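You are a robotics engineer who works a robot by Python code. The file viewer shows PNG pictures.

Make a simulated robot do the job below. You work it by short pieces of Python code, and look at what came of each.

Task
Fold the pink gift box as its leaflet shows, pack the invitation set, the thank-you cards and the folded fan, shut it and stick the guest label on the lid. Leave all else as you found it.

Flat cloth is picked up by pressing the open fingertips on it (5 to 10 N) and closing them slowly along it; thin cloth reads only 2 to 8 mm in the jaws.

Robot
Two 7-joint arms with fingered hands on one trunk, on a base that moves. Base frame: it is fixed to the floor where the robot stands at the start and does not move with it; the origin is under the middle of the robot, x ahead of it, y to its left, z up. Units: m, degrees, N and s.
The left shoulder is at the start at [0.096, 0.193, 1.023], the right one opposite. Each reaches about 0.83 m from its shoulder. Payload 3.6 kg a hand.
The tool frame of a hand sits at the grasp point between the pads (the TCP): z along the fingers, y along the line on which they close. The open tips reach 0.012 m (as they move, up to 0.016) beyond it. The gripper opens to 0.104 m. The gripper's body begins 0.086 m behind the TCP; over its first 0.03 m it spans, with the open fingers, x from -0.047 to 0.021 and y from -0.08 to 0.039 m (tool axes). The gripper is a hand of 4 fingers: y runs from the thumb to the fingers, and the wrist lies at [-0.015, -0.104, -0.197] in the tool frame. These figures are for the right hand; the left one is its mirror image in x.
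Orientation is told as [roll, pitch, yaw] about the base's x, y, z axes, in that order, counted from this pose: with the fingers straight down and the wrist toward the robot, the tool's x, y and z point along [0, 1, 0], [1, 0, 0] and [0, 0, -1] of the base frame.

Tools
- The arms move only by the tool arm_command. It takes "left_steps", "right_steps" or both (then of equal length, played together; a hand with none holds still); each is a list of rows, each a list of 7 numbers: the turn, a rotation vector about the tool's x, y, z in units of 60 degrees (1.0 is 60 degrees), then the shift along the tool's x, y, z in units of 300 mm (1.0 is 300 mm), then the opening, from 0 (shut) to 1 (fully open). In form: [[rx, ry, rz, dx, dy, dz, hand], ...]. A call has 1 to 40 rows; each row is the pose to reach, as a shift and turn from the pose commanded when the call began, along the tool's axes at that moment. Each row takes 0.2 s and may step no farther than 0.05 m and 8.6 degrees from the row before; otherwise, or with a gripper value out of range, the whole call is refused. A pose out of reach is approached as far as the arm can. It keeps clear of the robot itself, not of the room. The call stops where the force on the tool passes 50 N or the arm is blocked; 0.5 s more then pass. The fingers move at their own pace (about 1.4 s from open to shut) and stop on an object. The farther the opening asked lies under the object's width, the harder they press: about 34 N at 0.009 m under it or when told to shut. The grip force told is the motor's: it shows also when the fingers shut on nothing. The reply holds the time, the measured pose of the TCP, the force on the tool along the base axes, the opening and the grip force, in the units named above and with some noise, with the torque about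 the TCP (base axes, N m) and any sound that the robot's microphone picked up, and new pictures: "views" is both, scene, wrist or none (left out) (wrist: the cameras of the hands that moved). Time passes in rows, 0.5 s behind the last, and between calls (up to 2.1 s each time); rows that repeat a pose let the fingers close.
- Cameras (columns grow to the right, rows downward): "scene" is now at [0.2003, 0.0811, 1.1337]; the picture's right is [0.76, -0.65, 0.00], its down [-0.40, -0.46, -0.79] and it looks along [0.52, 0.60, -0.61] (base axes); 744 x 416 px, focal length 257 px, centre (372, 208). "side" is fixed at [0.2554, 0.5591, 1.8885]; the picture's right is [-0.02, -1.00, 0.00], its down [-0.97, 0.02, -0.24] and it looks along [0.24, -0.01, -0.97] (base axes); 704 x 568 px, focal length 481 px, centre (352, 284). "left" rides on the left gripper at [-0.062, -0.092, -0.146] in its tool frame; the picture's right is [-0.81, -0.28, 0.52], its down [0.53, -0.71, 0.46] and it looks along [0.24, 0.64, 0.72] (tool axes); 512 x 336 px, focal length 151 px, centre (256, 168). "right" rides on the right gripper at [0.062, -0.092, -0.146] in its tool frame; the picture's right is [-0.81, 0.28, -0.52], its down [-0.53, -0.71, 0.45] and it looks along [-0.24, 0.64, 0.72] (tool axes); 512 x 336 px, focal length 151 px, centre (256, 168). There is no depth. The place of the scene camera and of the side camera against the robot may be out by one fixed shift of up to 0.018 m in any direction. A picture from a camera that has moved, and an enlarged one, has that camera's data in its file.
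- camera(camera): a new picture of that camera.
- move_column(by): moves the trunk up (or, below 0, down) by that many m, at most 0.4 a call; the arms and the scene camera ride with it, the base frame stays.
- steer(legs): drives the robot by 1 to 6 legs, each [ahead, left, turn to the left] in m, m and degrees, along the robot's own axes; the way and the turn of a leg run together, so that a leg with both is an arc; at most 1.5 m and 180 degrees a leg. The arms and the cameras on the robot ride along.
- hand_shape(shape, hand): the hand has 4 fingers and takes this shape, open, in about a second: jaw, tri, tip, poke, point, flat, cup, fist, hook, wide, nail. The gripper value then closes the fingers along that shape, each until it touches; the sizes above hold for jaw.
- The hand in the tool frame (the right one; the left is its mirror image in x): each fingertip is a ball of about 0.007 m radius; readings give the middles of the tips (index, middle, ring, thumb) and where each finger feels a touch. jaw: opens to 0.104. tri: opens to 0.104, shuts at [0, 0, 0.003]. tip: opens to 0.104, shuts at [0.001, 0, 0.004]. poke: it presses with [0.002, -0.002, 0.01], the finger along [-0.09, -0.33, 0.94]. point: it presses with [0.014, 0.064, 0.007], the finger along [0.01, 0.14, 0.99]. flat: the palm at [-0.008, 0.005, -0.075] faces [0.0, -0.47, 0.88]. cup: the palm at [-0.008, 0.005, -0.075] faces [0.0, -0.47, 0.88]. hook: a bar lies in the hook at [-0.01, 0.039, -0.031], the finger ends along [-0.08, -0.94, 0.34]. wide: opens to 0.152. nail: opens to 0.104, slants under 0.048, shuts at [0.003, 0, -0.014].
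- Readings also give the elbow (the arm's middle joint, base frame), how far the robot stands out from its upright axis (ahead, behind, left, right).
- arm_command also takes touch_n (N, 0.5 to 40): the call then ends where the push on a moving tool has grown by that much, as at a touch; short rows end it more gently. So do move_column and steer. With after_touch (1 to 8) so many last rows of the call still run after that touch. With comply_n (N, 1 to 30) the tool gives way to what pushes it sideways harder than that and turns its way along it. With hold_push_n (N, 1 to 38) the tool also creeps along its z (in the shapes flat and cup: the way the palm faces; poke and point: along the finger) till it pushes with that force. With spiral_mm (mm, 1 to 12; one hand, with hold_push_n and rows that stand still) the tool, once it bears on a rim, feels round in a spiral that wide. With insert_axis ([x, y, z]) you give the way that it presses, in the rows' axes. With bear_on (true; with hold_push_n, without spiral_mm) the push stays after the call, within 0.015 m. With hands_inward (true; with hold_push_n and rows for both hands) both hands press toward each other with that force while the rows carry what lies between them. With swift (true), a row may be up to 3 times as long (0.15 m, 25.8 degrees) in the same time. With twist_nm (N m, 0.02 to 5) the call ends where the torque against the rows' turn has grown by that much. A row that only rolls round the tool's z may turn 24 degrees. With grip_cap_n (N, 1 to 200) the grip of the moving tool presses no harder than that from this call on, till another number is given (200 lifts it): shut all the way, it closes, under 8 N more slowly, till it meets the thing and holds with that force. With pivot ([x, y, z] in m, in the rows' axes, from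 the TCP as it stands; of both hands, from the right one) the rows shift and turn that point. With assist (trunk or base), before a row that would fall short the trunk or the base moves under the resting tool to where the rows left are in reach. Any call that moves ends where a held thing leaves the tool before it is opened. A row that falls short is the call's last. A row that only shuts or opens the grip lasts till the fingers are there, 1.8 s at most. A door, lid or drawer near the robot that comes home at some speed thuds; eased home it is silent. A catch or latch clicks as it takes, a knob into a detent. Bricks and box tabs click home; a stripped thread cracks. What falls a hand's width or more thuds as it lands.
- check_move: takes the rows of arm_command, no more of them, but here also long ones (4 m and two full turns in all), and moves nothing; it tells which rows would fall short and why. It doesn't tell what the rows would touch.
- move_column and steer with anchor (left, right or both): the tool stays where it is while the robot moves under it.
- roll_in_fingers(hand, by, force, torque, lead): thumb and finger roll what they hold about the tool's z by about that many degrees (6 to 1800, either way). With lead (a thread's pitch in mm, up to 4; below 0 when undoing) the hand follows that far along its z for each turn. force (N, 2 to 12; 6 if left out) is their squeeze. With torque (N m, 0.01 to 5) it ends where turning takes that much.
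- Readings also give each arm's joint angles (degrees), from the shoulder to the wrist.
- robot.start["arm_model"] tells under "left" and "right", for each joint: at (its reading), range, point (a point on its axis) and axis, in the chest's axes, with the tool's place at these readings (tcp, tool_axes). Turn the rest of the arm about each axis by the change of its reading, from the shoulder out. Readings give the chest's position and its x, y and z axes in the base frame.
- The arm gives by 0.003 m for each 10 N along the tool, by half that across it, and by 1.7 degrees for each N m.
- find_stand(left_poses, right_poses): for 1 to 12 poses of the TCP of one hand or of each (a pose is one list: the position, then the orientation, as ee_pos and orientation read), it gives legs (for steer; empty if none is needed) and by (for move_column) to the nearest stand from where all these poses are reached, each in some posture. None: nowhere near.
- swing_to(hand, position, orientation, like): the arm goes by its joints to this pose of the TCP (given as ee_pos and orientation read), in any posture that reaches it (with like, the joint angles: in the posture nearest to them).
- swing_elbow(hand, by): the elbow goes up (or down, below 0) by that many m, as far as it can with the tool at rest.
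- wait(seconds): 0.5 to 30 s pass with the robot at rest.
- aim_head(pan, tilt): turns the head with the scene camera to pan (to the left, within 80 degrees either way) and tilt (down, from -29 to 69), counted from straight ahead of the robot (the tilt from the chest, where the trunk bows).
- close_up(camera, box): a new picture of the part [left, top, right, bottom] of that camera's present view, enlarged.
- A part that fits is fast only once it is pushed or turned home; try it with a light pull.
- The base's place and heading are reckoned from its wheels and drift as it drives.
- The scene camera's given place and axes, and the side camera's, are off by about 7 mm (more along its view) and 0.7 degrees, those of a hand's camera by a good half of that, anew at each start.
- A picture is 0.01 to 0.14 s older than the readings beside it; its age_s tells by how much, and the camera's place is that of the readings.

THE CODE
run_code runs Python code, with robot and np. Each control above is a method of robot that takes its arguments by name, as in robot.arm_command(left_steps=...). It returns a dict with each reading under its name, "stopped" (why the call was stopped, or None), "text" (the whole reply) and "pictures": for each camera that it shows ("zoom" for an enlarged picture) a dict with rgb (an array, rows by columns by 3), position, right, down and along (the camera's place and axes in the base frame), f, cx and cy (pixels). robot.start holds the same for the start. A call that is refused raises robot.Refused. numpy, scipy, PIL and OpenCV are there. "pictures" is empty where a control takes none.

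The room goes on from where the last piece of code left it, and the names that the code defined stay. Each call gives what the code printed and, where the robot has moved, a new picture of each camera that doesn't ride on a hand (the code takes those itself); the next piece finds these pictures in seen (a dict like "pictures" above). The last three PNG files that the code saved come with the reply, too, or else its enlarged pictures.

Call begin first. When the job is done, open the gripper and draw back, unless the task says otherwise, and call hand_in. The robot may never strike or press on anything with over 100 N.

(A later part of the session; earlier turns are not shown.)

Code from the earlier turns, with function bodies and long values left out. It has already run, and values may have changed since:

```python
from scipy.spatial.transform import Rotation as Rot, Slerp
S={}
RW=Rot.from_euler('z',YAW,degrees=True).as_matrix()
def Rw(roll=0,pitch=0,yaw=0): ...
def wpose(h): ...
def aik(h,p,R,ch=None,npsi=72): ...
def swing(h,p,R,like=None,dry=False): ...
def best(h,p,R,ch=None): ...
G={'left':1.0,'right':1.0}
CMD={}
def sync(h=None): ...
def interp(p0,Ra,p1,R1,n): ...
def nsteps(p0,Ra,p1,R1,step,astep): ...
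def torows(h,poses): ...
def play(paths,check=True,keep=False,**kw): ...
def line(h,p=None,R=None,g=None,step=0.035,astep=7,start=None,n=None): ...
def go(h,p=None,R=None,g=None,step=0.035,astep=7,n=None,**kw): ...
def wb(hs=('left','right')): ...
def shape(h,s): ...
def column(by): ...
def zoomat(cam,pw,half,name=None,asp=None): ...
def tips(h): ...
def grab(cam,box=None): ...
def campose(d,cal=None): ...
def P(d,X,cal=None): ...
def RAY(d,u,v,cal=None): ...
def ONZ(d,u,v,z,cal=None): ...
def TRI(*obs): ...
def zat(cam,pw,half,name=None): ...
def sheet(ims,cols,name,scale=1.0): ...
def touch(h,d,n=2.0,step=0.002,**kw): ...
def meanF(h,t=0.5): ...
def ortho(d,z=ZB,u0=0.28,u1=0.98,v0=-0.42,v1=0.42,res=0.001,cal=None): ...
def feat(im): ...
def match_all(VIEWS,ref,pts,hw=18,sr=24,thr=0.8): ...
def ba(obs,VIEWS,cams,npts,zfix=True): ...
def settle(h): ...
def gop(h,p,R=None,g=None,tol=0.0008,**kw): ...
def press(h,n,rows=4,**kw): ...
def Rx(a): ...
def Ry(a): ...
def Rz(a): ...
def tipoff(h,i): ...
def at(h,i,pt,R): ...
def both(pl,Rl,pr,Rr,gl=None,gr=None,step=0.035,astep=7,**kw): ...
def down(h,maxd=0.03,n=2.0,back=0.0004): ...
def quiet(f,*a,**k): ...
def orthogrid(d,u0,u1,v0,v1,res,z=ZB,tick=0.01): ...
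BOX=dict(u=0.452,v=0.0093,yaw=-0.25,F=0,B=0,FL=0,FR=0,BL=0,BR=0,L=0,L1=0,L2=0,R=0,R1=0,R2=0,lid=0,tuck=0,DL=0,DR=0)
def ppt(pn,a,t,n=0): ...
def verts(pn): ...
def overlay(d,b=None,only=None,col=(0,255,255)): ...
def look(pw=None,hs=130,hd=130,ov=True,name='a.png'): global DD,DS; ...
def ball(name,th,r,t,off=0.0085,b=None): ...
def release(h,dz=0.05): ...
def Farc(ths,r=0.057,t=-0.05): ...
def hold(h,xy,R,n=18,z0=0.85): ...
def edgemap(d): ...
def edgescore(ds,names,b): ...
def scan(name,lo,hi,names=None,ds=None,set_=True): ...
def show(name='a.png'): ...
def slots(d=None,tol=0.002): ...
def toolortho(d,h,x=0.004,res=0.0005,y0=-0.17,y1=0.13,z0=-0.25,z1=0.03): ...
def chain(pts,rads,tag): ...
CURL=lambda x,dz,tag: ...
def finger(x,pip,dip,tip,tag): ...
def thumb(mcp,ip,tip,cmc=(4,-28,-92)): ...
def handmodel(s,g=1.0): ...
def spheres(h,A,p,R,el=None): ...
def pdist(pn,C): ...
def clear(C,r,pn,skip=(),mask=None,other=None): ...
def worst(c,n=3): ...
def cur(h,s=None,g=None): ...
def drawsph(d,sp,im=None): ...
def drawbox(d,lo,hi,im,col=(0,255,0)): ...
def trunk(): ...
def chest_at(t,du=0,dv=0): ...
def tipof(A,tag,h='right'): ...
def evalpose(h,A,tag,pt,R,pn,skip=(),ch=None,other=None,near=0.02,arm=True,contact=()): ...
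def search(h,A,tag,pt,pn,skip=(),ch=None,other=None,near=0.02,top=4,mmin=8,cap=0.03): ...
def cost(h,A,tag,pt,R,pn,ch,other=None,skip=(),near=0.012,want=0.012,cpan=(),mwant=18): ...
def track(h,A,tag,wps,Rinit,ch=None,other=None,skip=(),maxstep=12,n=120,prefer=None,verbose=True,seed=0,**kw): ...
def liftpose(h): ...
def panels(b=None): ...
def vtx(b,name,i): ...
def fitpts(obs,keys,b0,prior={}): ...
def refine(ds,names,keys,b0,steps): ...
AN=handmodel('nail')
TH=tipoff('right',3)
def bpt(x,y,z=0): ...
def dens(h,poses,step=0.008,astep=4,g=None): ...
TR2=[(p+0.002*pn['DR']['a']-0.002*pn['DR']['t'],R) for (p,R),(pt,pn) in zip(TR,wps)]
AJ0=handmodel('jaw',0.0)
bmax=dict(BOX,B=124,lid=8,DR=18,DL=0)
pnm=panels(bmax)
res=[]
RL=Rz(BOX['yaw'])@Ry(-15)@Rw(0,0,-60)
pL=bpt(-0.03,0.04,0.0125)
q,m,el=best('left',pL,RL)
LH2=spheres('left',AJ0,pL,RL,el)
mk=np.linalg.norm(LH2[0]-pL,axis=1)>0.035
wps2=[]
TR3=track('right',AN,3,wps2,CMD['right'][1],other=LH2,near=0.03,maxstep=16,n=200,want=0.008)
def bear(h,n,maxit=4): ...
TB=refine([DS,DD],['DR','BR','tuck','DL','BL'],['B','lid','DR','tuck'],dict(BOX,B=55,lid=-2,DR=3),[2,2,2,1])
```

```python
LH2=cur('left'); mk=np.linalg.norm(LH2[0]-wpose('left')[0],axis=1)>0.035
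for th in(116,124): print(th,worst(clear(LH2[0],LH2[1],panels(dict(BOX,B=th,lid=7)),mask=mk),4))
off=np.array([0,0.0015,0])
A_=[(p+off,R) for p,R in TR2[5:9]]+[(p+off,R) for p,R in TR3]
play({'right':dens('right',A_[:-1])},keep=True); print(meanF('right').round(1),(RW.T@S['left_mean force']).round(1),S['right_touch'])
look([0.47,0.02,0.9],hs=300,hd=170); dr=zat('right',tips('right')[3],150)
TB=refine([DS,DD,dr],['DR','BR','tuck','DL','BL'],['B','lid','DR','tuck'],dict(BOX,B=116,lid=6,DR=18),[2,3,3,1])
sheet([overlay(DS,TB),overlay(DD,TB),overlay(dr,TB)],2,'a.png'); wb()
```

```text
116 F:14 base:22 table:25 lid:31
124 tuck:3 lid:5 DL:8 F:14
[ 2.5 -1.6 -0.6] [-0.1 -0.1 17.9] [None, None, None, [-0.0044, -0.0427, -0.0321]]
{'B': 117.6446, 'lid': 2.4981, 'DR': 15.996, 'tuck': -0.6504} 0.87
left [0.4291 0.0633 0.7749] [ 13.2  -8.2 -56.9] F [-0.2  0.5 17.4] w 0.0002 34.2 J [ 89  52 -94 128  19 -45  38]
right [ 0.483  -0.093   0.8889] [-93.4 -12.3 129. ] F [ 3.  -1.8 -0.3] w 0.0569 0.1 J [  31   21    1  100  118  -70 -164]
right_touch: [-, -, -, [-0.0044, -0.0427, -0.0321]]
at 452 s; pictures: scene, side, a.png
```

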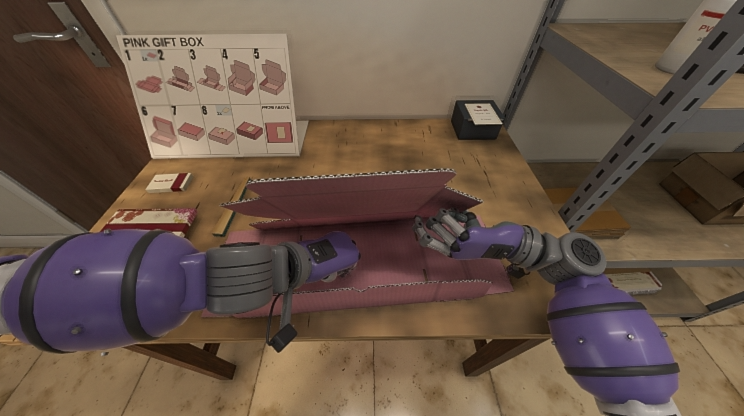

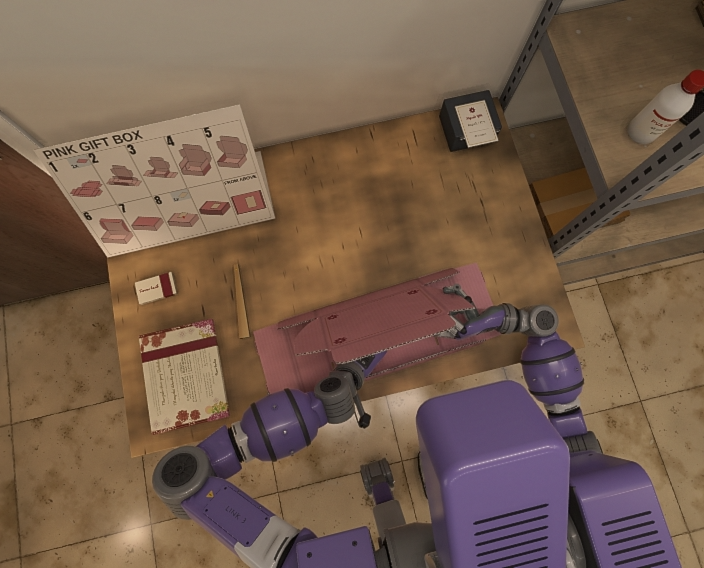

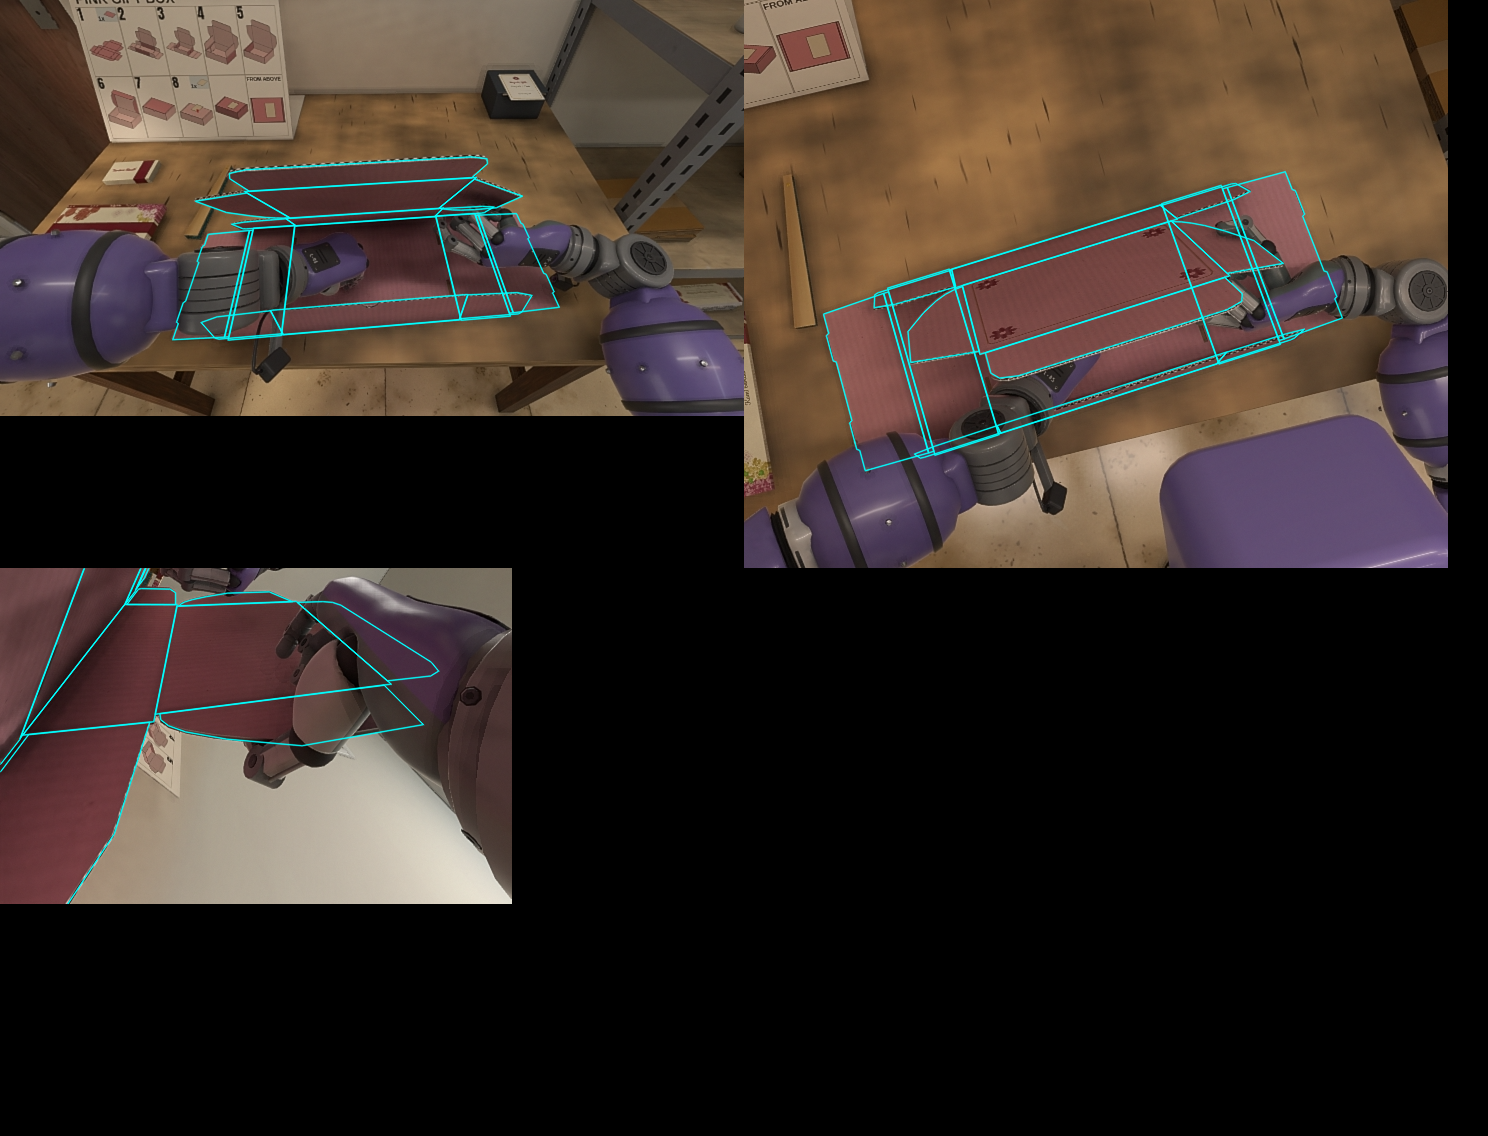

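```python
last=interp(*A_[-2],*A_[-1],5)[3]
play({'right':dens('right',[last],step=0.004)},keep=True); print(meanF('right').round(1)); wb(['right'])
look([0.47,0.02,0.9],hs=300,hd=170)
TB=refine([DS,DD],['DR','BR','tuck','DL','BL'],['B','lid','DR','tuck'],dict(TB,B=124),[1.5,1.5,2,1])
play({'right':dens('right',[(p-[0,0.002,0],R) for p,R in A_[-2:1:-1]])},keep=True); print(meanF('right').round(1))
look([0.5,0.02,0.9],hs=260,hd=170)
TB=refine([DS,DD],['DR','BR','tuck','DL','BL'],['B','lid','DR','tuck'],dict(BOX,B=88,lid=0,DR=3),[2,2,2,1]); BOX.update(TB); show(); wb()
```

```text
[ 1.9 -0.7  0.5]
right [ 0.4666 -0.0953  0.8753] [-93.   -3.3 134.3] F [ 1.9 -1.3  0.2] w 0.0569 0.0 J [  32   24    0   99  117  -77 -170]
right_touch: [-, -, -, [0.0036, -0.0328, -0.0109]]
{'B': 123.3262, 'lid': 4.4428, 'DR': 16.5735, 'tuck': -1.3416} 0.91
[-0.1  0.1 -0.5]
{'B': 84.9128, 'lid': -1.1296, 'DR': 6.79, 'tuck': 1.2768} 1.0
left [0.4291 0.0633 0.7749] [ 13.2  -8.2 -56.9] F [ 0.4 -0.8 15.3] w 0.0002 34.4 J [ 89  52 -94 127  19 -45  38]
right [ 0.589  -0.0907  0.9194] [-70.9 -45.9 110.9] F [ 0.3 -0.3  0.3] w 0.0569 0.1 J [  46   20   -6   90  120  -52 -127]
at 459 s; pictures: scene, side, a.png
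```

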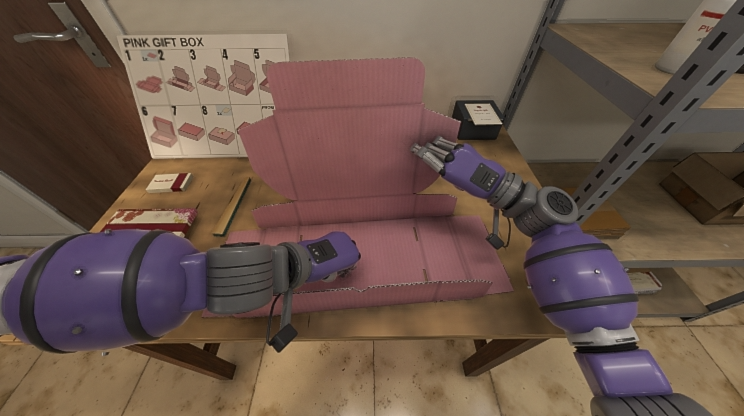

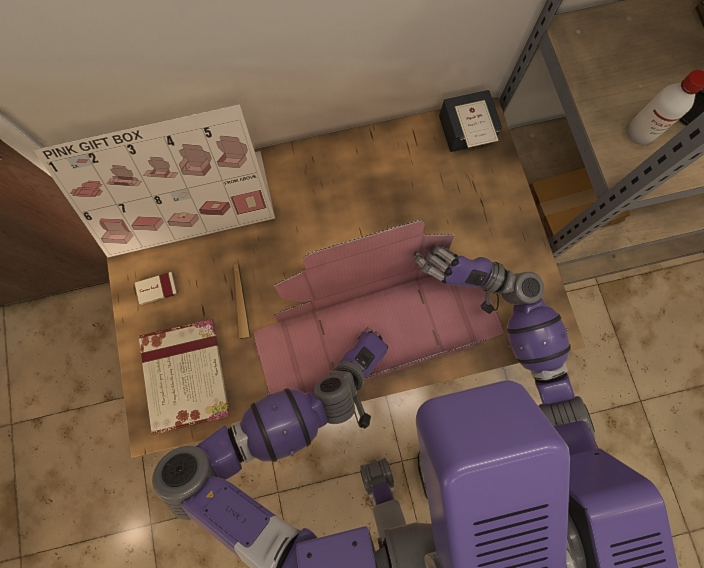

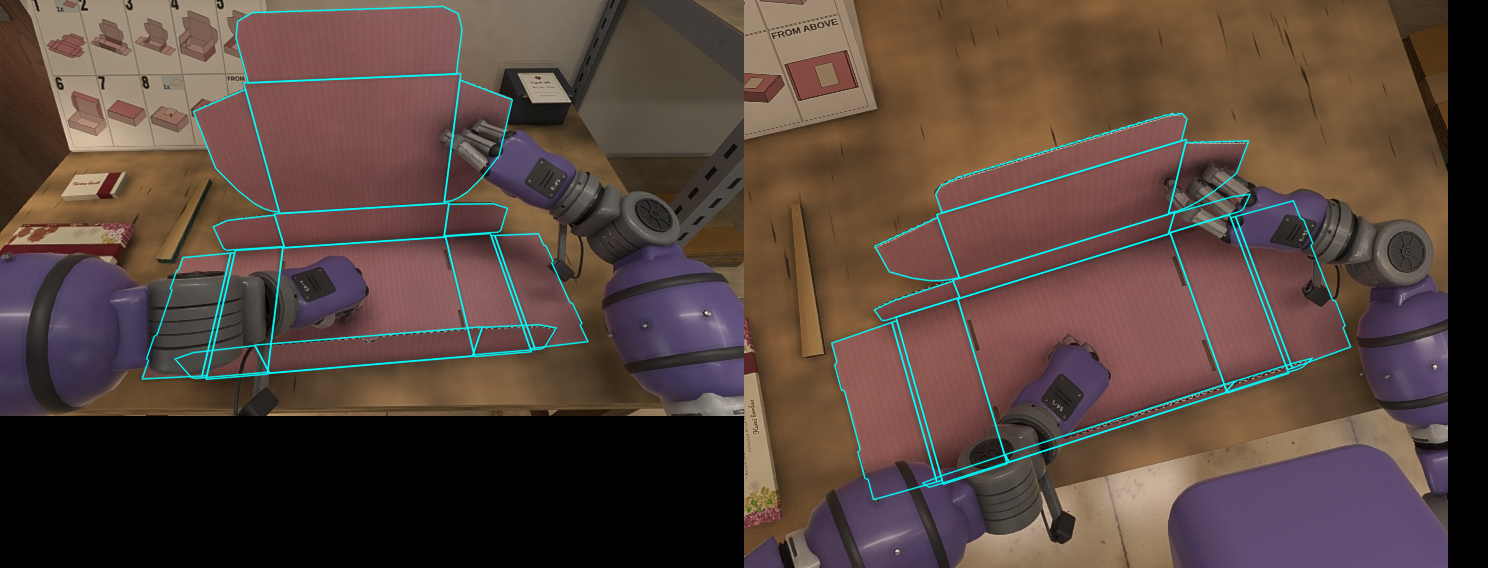

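```python
b=dict(BOX,B=129.5,lid=5,DR=17,tuck=0);pn=panels(b);pt=ppt(pn['DR'],0.036,0.064,-0.0089)
print('prev ball',last[0]+last[1]@TH, ppt(panels(dict(b,B=123.3))['DR'],0.036,0.064,-0.0089))
dp=pt-ppt(panels(dict(b,B=123.3))['DR'],0.036,0.064,-0.0089)
for ex in (0,4,8):
  for ez in (0,5):
    R=Rz(ez)@Rx(-ex)@last[1]; p=last[0]+last[1]@TH+dp-R@TH
    q,m,el=best('right',p,R);C,r,tg=spheres('right',AN,p,R,el);mk=np.linalg.norm(C-pt,axis=1)>0.03
    print(ex,ez,worst(clear(C,r,pn,mask=mk),5),np.round(q))
```

```text
prev ball [ 0.4883 -0.1258  0.8719] [ 0.4873 -0.1252  0.8725]
0 0 DR:-1 R2:-0 table:2 FR:10 F:13 [ 38.  50. -31.  99. -31.  56. -14.]
0 5 DR:0 table:2 R2:2 FR:11 F:14 [ 42.  49. -33.  95. -31.  62. -13.]
4 0 DR:-2 R2:10 table:11 FR:12 F:12 [ 38.  50. -30. 101. -36.  54. -10.]
4 5 DR:0 table:11 FR:12 R2:13 F:14 [ 42.  50. -32.  97. -36.  60. -10.]
8 0 DR:-2 F:12 FR:13 lid:20 R2:22 [ 38.  51. -29. 103. -42.  52.  -5.]
8 5 DR:0 F:13 FR:13 table:22 lid:24 [ 42.  51. -31. 100. -41.  59.  -6.]
at 459 s; pictures: none, as the robot has not moved
```

```python
R=Rz(4)@Rx(-5)@last[1]; last2=(last[0]+last[1]@TH+dp-R@TH,R)
bear('left',20)
play({'right':dens('right',A_[3:-1]+[last2])},keep=True); print(meanF('right').round(1))
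look([0.47,0.02,0.9],hs=300,hd=170)
TB=refine([DS,DD],['DR','BR','tuck','DL','BL'],['B','lid','DR','tuck'],dict(BOX,B=129,lid=4,DR=16),[1.5,1.5,2,1])
play({'right':dens('right',[(p-[0,0.002,0],R) for p,R in A_[-2:1:-1]])},keep=True); print(meanF('right').round(1))
look([0.5,0.02,0.9],hs=260,hd=170)
TB=refine([DS,DD],['DR','BR','tuck','DL','BL'],['B','lid','DR','tuck'],dict(BOX,B=90,lid=0,DR=6),[2,2,2,1]); BOX.update(TB); show(); wb()
```

```text
bear [ 0.8 -0.4 19. ] [0.4292 0.0631 0.7749]
[1.6 0.3 1.5]
{'B': 127.6033, 'lid': 6.0264, 'DR': 15.5767, 'tuck': -1.2198} 1.01
[-0.4 -1.1  0.1]
{'B': 85.7983, 'lid': -2.5416, 'DR': 6.9374, 'tuck': 1.2745} 1.01
left [0.429  0.063  0.7748] [ 13.2  -8.2 -56.9] F [-0.2 -0.6 18.2] w 0.0002 34.1 J [ 89  52 -94 127  18 -45  38]
right [ 0.5879 -0.0902  0.9195] [-71.2 -45.9 110.9] F [ 0.3 -1.   0. ] w 0.0569 0.0 J [  46   20   -6   90  120  -52 -128]
right_touch: [-, -, -, [-0.0004, -0.042, -0.0284]]
at 473 s; pictures: scene, side, a.png
```

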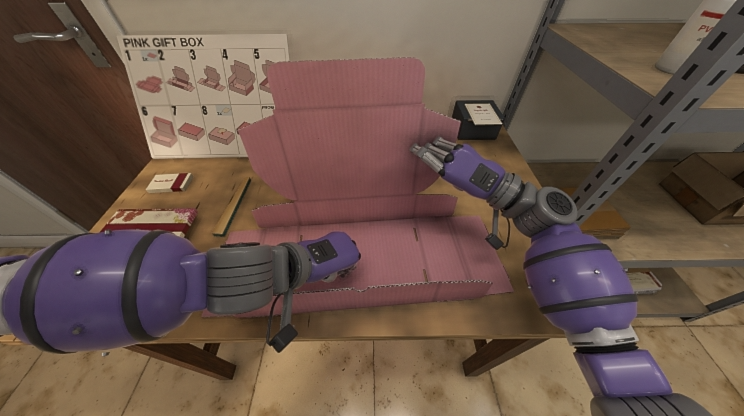

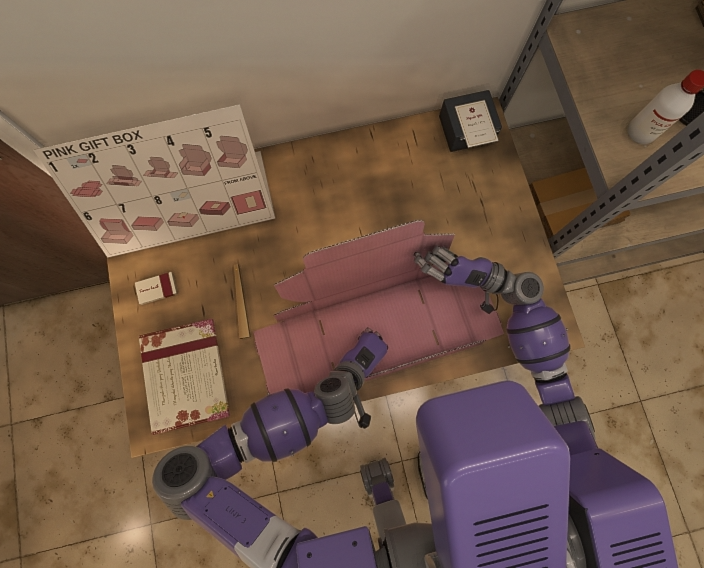

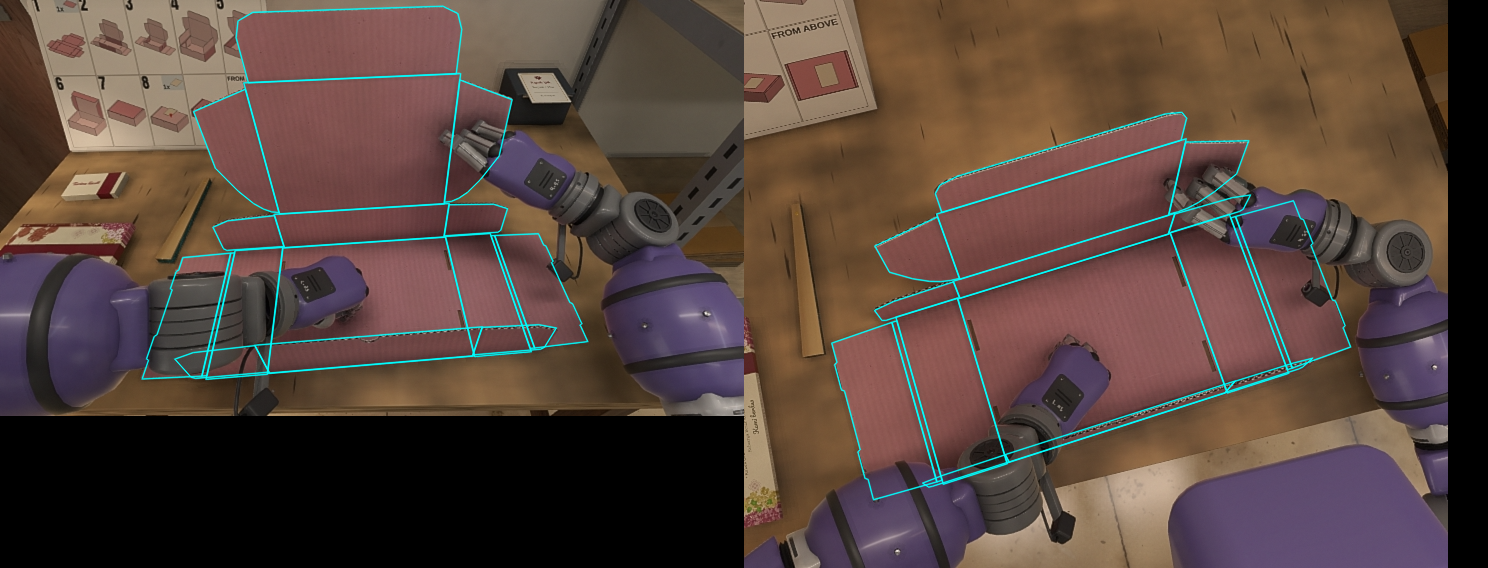

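```python
p,R=CMD['right']; go('right',p+[-0.006,-0.012,0],R,step=0.004); go('right',p+[-0.008,-0.05,0.005],R,step=0.008)
go('right',[0.5,-0.2,0.93],Rw(-30,-35,75),step=0.02); go('right',[0.47,-0.24,0.93],Rw(0,-10,40),step=0.02)
release('left',0.03); go('left',[0.45,0.12,0.9],Rw(0,0,-45),step=0.02); go('left',[0.47,0.27,0.93],Rw(0,0,-30))
look([0.5,0.02,0.87],hs=260,hd=170); slots(DD)
TB=refine([DS,DD],['DR','BR','tuck','DL','BL','F','FL','FR'],['B','lid','DR','tuck','F'],dict(BOX,B=89,lid=0,DR=6),[2,2,2,1,1.5]); BOX.update(TB); show(); wb()
```

```text
floor [0.4594 0.0303 4.2009] from 4 slots
{'B': 85.1279, 'lid': -1.4068, 'DR': 8.3336, 'tuck': 1.3971, 'F': 94.4247} 0.93
left [0.4715 0.2718 0.9303] [  0.   -0.1 -30.4] F [ 0.1 -0.3  0.2] w 0.0002 33.9 J [111  81 -82 122  81 -54  12]
right [ 0.4726 -0.2393  0.929 ] [ 0.1 -9.9 40.1] F [ 1.4 -0.5 -0.1] w 0.0569 0.1 J [ 52  74 -19 122  82 -54  -4]
at 483 s; pictures: scene, side, a.png
```

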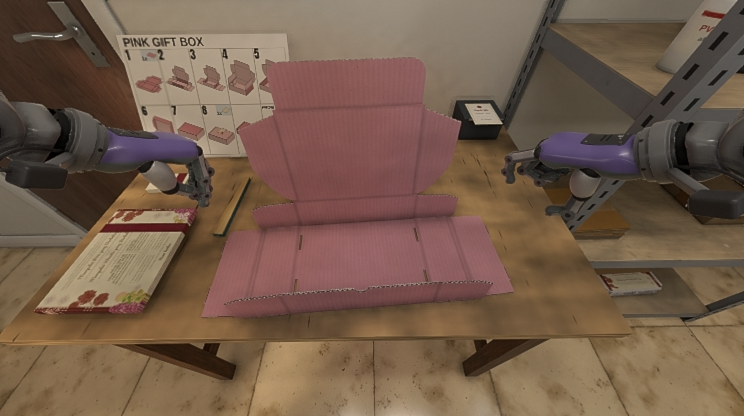

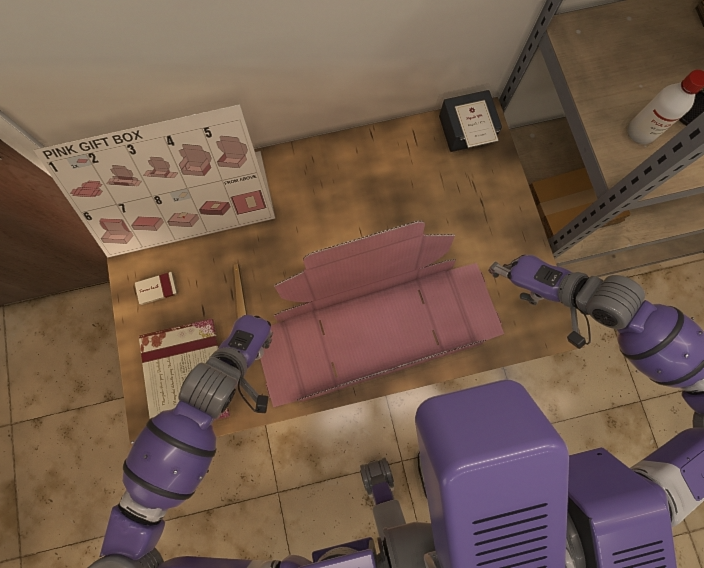

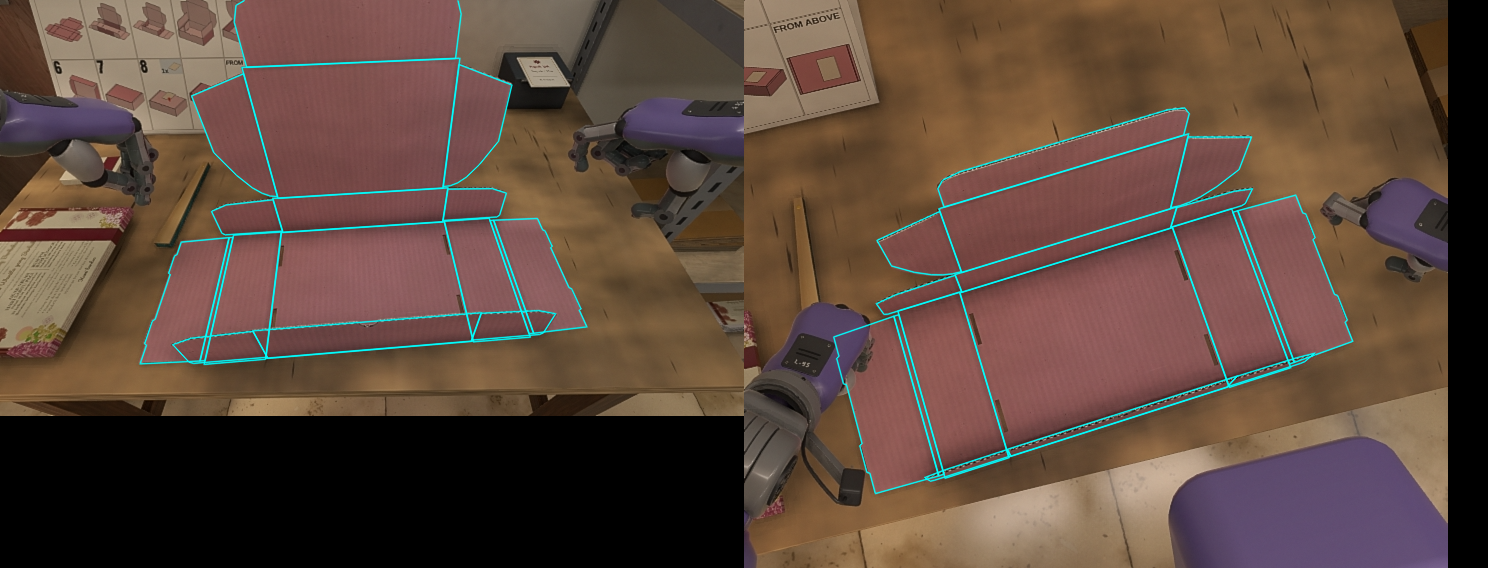

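```python
AP=handmodel('poke')
def ear_wps(name,phis,r=0.072,z=0.05,extra={}):
    W=[]
    for ph in phis:
        b=dict(BOX,**extra);b[name]=max(ph,0);pt=ball(name,ph,r,z,b=b);W.append((pt,panels(b)))
    return W
pL=bpt(0,0.06,0.0125);RL=Rz(BOX['yaw'])@Rw(0,0,-50);q,m,el=best('left',pL,RL);LH=spheres('left',AJ0,pL,RL,el)
print(worst(clear(LH[0],LH[1],panels(),skip=('base','table'))))
phis=[-12,0,20,40,60,80,100,115,130]
WF=ear_wps('FR',phis,extra=dict(F=92)); TF=track('right',AP,0,WF,Rw(0,-10,45),other=LH,near=0.022,want=0.008)
WB=ear_wps('BR',phis,extra=dict(F=91,FR=92,B=88)); TBk=track('right',AP,0,WB,Rw(0,-25,70),other=LH,near=0.022,want=0.008,maxstep=20)
```

```text
B:46 lid:50 L:51
0 [ 0.356 -0.174  0.813] [ 10. -12.  50.] J 0.7 m 13 FR:11 F:55 R:65 R2:66 [ 11.  68.  -4. 131.  84. -42. -22.]
1 [ 0.371 -0.176  0.813] [ 11. -14.  51.] J 0.0 m 17 FR:-1 F:62 R:63 R1:63 [ 16.  64.  -5. 126.  90. -45. -29.]
2 [ 0.396 -0.173  0.812] [ 10. -14.  51.] J 0.0 m 21 FR:-0 R:62 R1:62 R2:63 [ 26.  64. -13. 122.  90. -46. -28.]
3 [ 0.418 -0.161  0.811] [ 10. -14.  51.] J 0.0 m 25 FR:0 R:61 R1:63 R2:64 [ 35.  62. -21. 119.  88. -46. -26.]
4 [ 0.435 -0.143  0.81 ] [ 10. -14.  51.] J 0.0 m 27 FR:1 R:60 F:62 table:63 [ 43.  58. -27. 117.  85. -47. -23.]
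5 [ 0.444 -0.12   0.81 ] [ 10. -14.  51.] J 0.0 m 27 FR:2 F:53 R:60 base:62 [ 47.  55. -31. 116.  80. -48. -18.]
6 [ 0.446 -0.094  0.81 ] [ 10. -14.  51.] J 0.0 m 26 FR:3 F:41 base:60 R:61 [ 49.  51. -34. 117.  74. -50. -13.]
7 [ 0.441 -0.076  0.81 ] [ 10. -14.  51.] J 0.0 m 25 FR:4 F:27 base:60 R:63 [ 50.  49. -35. 119.  70. -51. -10.]
8 [ 0.431 -0.06   0.81 ] [ 12. -13.  53.] J 0.0 m 24 FR:3 F:23 base:60 table:63 [ 51.  47. -36. 119.  69. -54.  -8.]
0 [ 0.595 -0.156  0.812] [  0. -25.  70.] J 0.0 m 55 BR:4 DR:21 R2:58 R1:59 [ 75.  41. -44.  68. -66.  60. 106.]
1 [ 0.581 -0.161  0.812] [  0. -25.  70.] J 0.0 m 55 BR:1 DR:19 R2:58 B:59 [ 72.  43. -42.  72. -67.  59. 107.]
2 [ 0.556 -0.161  0.813] [  0. -25.  70.] J 0.0 m 60 BR:1 DR:24 B:54 R2:59 [ 70.  48. -44.  80. -64.  55. 109.]
3 [ 0.532 -0.153  0.814] [  0. -25.  70.] J 0.0 m 56 BR:1 DR:21 B:49 lid:56 [ 64.  50. -40.  88. -68.  53. 113.]
4 [ 0.513 -0.137  0.814] [  0. -25.  70.] J 0.0 m 49 BR:2 DR:19 B:44 lid:51 [ 54.  44. -25.  94. 100. -59. -60.]
5 [ 0.5   -0.115  0.815] [  0. -25.  70.] J 0.0 m 44 BR:2 DR:27 FR:32 B:40 [ 53.  46. -29.  99.  99. -54. -57.]
6 [ 0.495 -0.091  0.815] [  0. -25.  70.] J 0.0 m 42 BR:3 FR:23 DR:34 lid:35 [ 53.  43. -29. 102.  93. -54. -52.]
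7 [ 0.497 -0.072  0.815] [  0. -25.  70.] J 0.0 m 42 BR:3 FR:14 lid:31 DR:34 [ 57.  44. -36. 102.  93. -50. -50.]
8 [ 0.504 -0.054  0.815] [  0. -25.  70.] J 0.0 m 43 BR:4 FR:18 lid:23 DR:28 [ 58.  41. -37. 101.  90. -50. -48.]
at 483 s; pictures: none, as the robot has not moved
```

```python
def nearq(h,p,R,q0):
    Q,m,el=aik(h,p,R)
    if len(m)==0: return None,-99,None
    d=np.abs(Q-q0).sum(1)+np.maximum(0,8-m)*30;i=d.argmin();return Q[i],m[i],el[i]
def chk(h,poses,b=None,skip=(),A=None,lim=0.004,other=True,verbose=True,free=0.0):
    A=handmodel(S[h+'_shape'],G[h]) if A is None else A;pn=panels(b);q=np.array(S[h+'_joint angles']);w={}
    o=cur('left' if h=='right' else 'right') if other else None
    for e in poses:
        q2,m,el=nearq(h,e[0],e[1],q);q=q if q2 is None else q2
        C,r,tg=spheres(h,A,e[0],e[1],el)
        for k,v in clear(C,r,pn,skip,None,o).items(): w[k]=min(w.get(k,9),v)
    if min(w.values())<lim: raise RuntimeError('too close: '+worst(w,4))
    if verbose: print('clear',worst(w,3))
def via(h,poses,step=0.025,astep=7,lim=0.004,skip=(),verbose=False,**kw):
    path=dens(h,poses,step,astep);chk(h,path,lim=lim,skip=skip,verbose=verbose);return play({h:path},**kw)
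def hold(h,xy,R,n=18,z0=0.87):
    via(h,[(np.r_[xy[:2],z0],R),(np.r_[xy[:2],0.785],R)]); quiet(touch,h,[0,0,-0.02],n=2,step=0.001); bear(h,n)
hold('left',pL,RL,n=12)
shape('right','poke')
up=np.array([0,0,0.045])
via('right',[(TF[0][0]+up+[0.02,0,0.01],TF[0][1]),(TF[0][0]+up,TF[0][1])]); gop('right',*TF[0],step=0.012)
play({'right':dens('right',TF[1:-1]+[interp(*TF[-2],*TF[-1],5)[3]])},keep=True); print(meanF('right').round(1))
look([0.45,-0.06,0.8],hs=170,hd=110); scan('FR',100,145)
play({'right':dens('right',TF[-2:3:-1])},keep=True)
p,R=CMD['right']; go('right',p+up+[0.0,-0.02,0],R,step=0.012)
look([0.45,-0.06,0.8],hs=170,hd=110); slots(DD)
BOX.update(refine([DS,DD],['FR','F','FL'],['FR','F'],dict(BOX,FR=90,F=92),[3,1])); show()
```

```text
bear [-1.8  0.2 12.2] [0.454  0.0893 0.7724]
[ 0.5 -0.8 -0.2]
FR [(127.0, 0.88), (103.5, 0.59), (111.5, 0.57)]
floor [0.4604 0.03   4.5088] from 3 slots
{'FR': 87.4235, 'F': 89.7832} 0.96
at 511 s; pictures: scene, side, a.png
```

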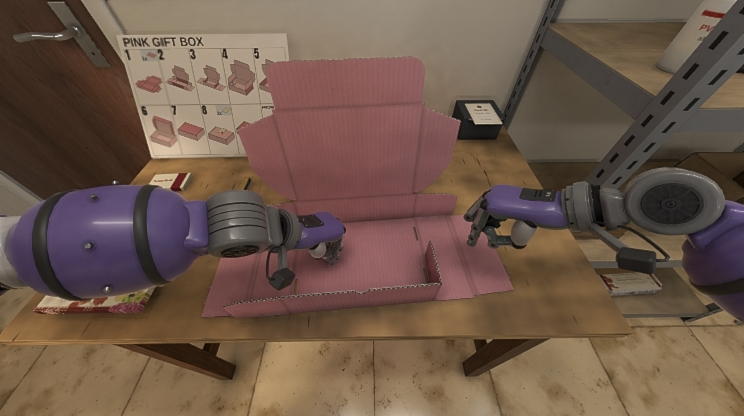

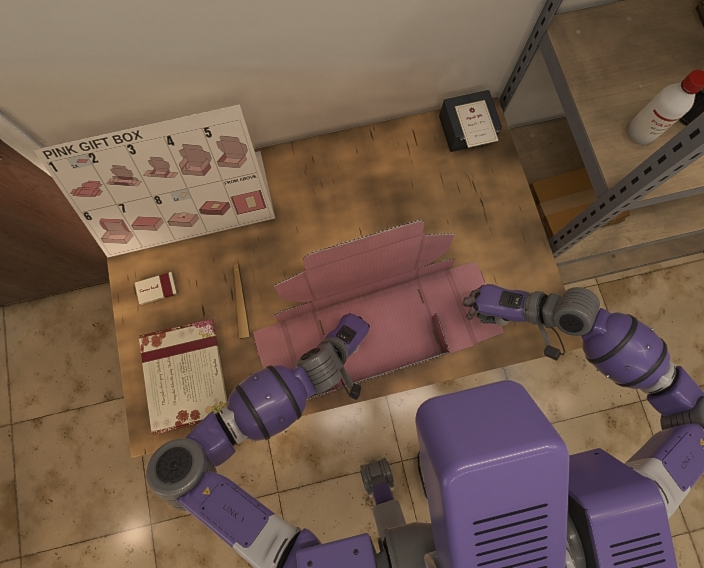

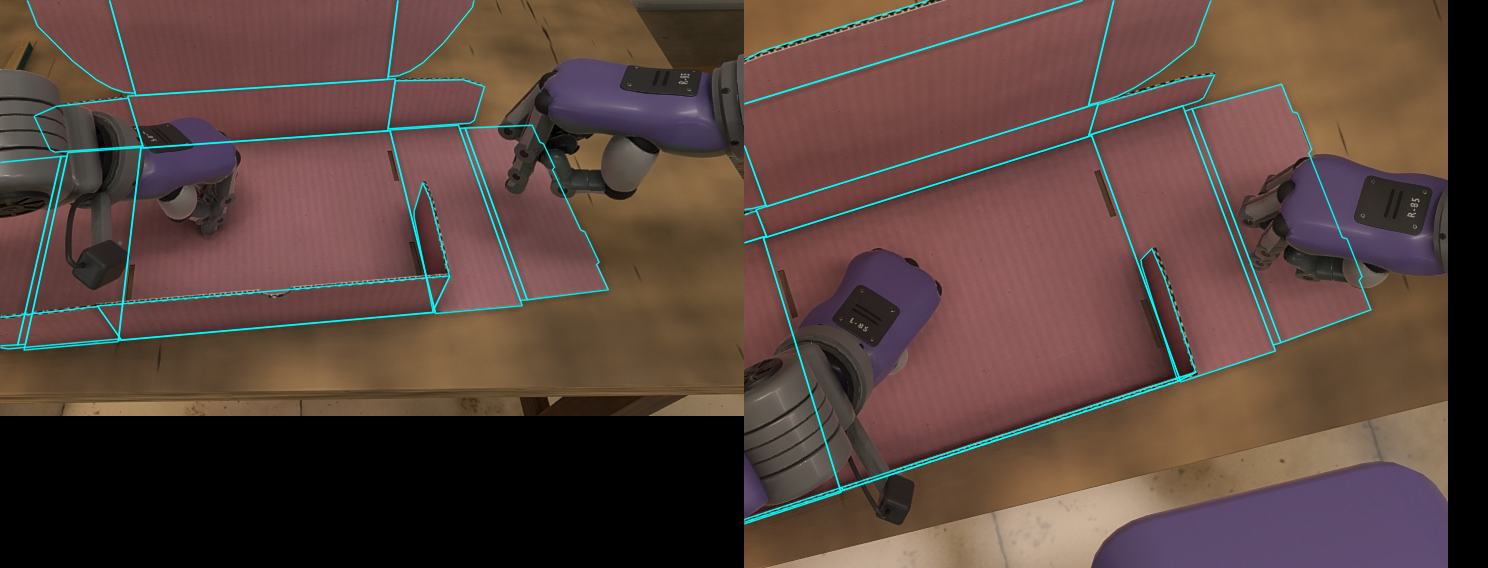

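```python
def earpath(name,TRk,phis_ref,phis,r=0.072,z=0.05,extra={},h='right'):
    sl=Slerp(phis_ref,Rot.from_matrix([R for p,R in TRk]));out=[]
    for ph in phis:
        R=sl(np.clip(ph,phis_ref[0],phis_ref[-1])).as_matrix();out.append((ball(name,ph,r,z,b=dict(BOX,**extra))-R@tipof(AP,0,h),R))
    return out
E=earpath('FR',TF,phis,[70,80,90,100,110,120,127,133],extra=dict(F=91))
go('right',E[0][0]+up,E[0][1]); gop('right',*E[0],step=0.012)
play({'right':dens('right',E[1:]+E[-2::-1])},keep=True)
p,R=CMD['right']; go('right',p+up+[0.0,-0.02,0],R,step=0.012)
E=earpath('BR',TBk,phis,[-14,0,15,30,45,60,70,80,90,100,110,120,127,133],extra=dict(B=87))
via('right',[(np.array([0.52,-0.24,0.86]),E[0][1]),(E[0][0]+[0,-0.06,0.01],E[0][1]),E[0]],verbose=True,step=0.015,lim=0.002)
gop('right',*E[0])
play({'right':dens('right',E[1:])},keep=True); print(meanF('right').round(1))
look([0.47,-0.06,0.8],hs=170,hd=110); scan('BR',110,145)
play({'right':dens('right',E[-2:5:-1])},keep=True)
p,R=CMD['right']; go('right',p+[-0.02,-0.04,0.03],R,step=0.012); go('right',[0.47,-0.24,0.9],Rw(0,-10,45))
look([0.47,-0.04,0.83],hs=190,hd=120); slots(DD)
BOX.update(refine([DS,DD],['FR','F','FL'],['FR','F'],dict(BOX,FR=92,F=91),[3,1]))
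BOX.update(refine([DS,DD],['BR','BL','DR','DL'],['BR','B','lid'],dict(BOX,BR=92,B=87),[3,1.5,1.5])); show()
```

```text
clear BR:4 DR:18 post:20
[ 2.6 -2.4  2.9]
BR [(117.0, 0.63), (112.5, 0.62), (128.5, 0.54)]
floor [ 0.4294  0.0794 -5.9237] from 3 slots
{'FR': 90.6583, 'F': 88.6485} 0.92
{'BR': 96.3776, 'B': 92.9656, 'lid': 4.1304} 0.49
at 540 s; pictures: scene, side, a.png
```

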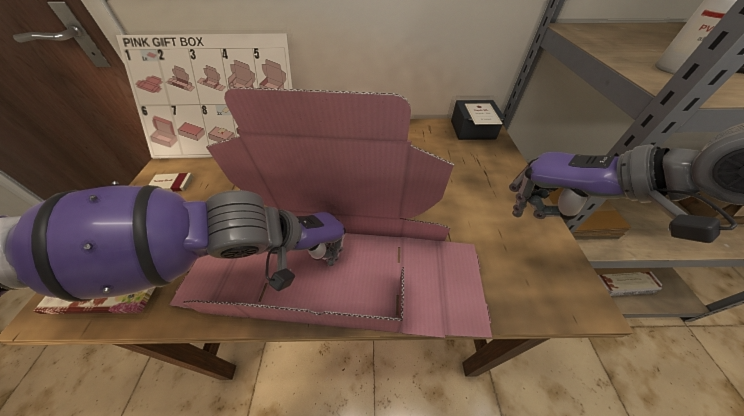

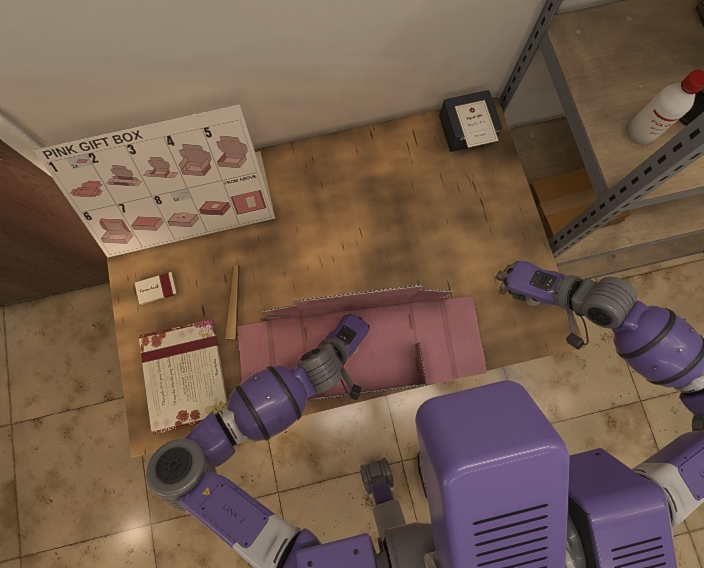

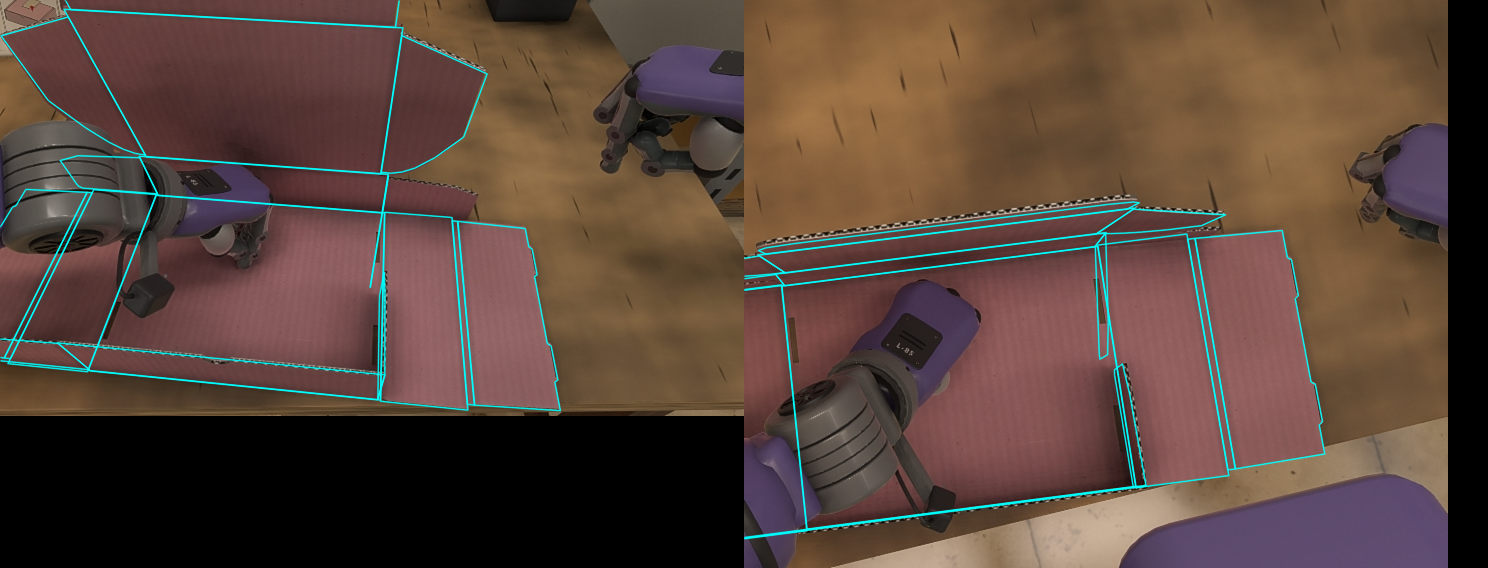

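```python
wb()
BOX.update(BR=0,B=92,lid=2)
BOX.update(refine([DS,DD],['BR','BL','DR','DL','tuck'],['BR','B','lid','DR'],BOX,[2,1.5,1.5,1.5]))
e=ppt(panels()['BR'],0.06,0.003)
a=zat('right',e,60);b=zat('scene',e,62)
sheet([a['rgb'],b['rgb'],overlay(a),overlay(b)],2,'a.png')
```

```text
left [0.4538 0.0892 0.7709] [  0.2   0.  -45.6] F [-2.4  0.1 10.8] w 0.0002 34.2 J [ 96  52 -94 118  45 -44  35]
right [ 0.4698 -0.2393  0.8971] [  0.1 -10.2  44.6] F [ 0.1 -0.2  0.5] w 0.0 0.1 J [ 49  74 -22 120  86 -49 -14]
{'BR': 1.6317, 'B': 95.4722, 'lid': 0.0019, 'DR': 8.7017} 0.63
at 540 s; pictures: a.png
```

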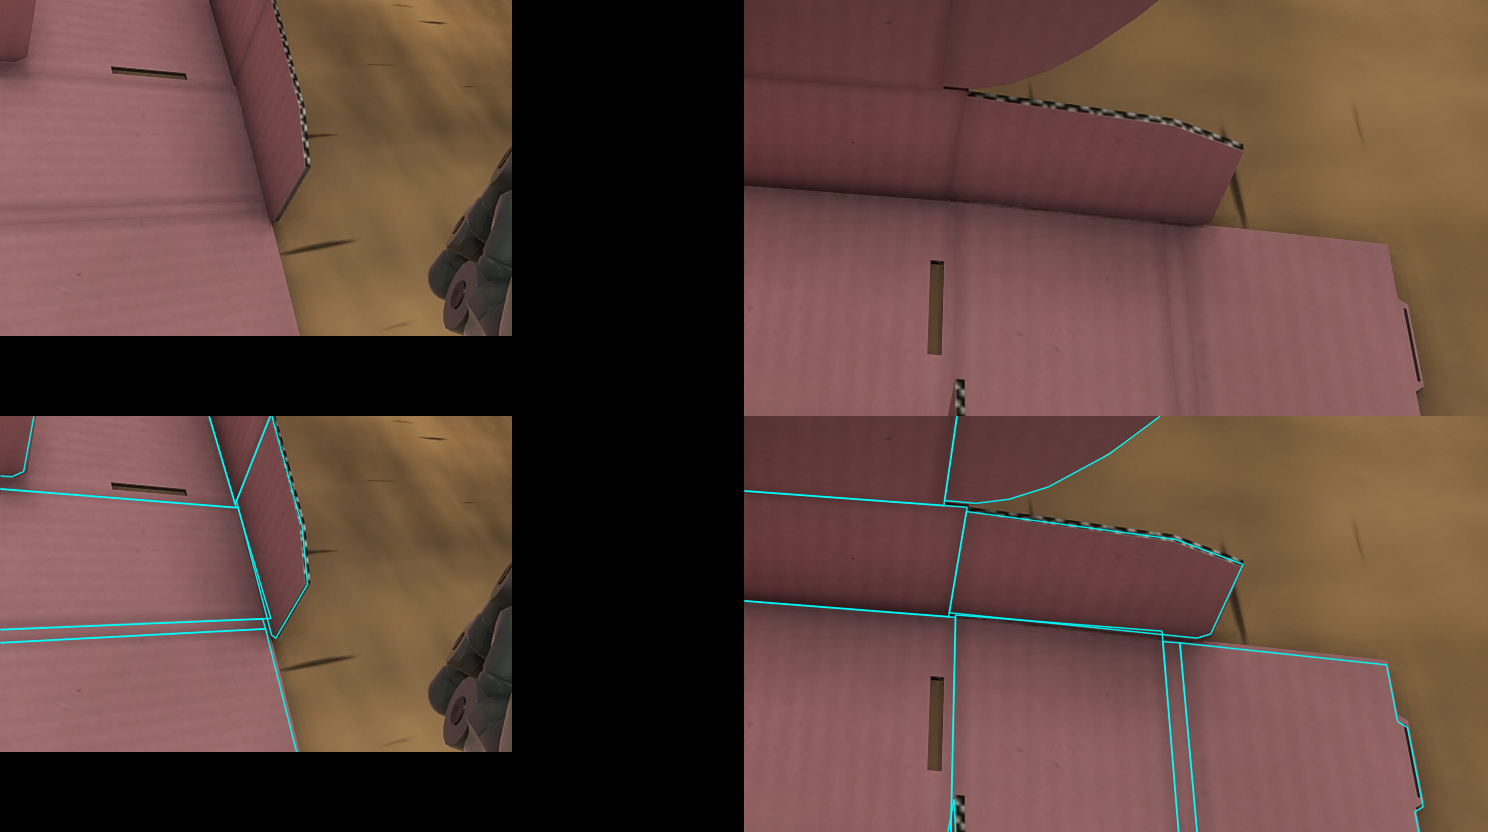

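```python
LHc=cur('left'); print(worst(clear(LHc[0],LHc[1],panels(),skip=('base','table')),4))
release('left',0.02); p,R=CMD['left']; go('left',p+[-0.03,0,0.04],R,step=0.012); go('left',p+[-0.04,0.02,0.1],R,step=0.015)
column(0.05)
pn=panels()['F']; gp=ppt(pn,0.045,0.012+0.018); Rg=Rz(BOX['yaw'])@Rw(0,3,0); print(gp,best('left',gp,Rg))
look([0.45,0.06,0.85],hs=260,hd=170); slots(DD)
BOX.update(refine([DS,DD],['BR','BL','DR','DL','tuck'],['BR','B','lid','DR'],BOX,[2,1.5,1.5,1.5])); show(); wb()
```

```text
B:13 lid:13 F:66 DL:77
[0.3349 0.1194 0.8075] (array([ 37.7422,  45.8539, -52.4697, 141.2551,   6.8151, -88.4246,  60.0571]), np.float64(2.744929982079668), array([0.1274, 0.4045, 0.9586]))
floor [ 0.4301  0.0799 -5.9253] from 2 slots
{'BR': 0.2971, 'B': 96.5173, 'lid': -1.0972, 'DR': 7.8013} 0.95
left [0.4163 0.1078 0.9339] [ -0.1   0.3 -45.6] F [-0.1  0.   1. ] w 0.0002 33.6 J [ 78  57 -57 133  60 -69  24]
right [ 0.4697 -0.2409  0.9482] [  0.1 -10.1  44.8] F [ 0.2 -0.6  0.2] w 0.0 0.1 J [ 44  70 -18 118  84 -54 -15]
at 545 s; pictures: scene, side, a.png
```

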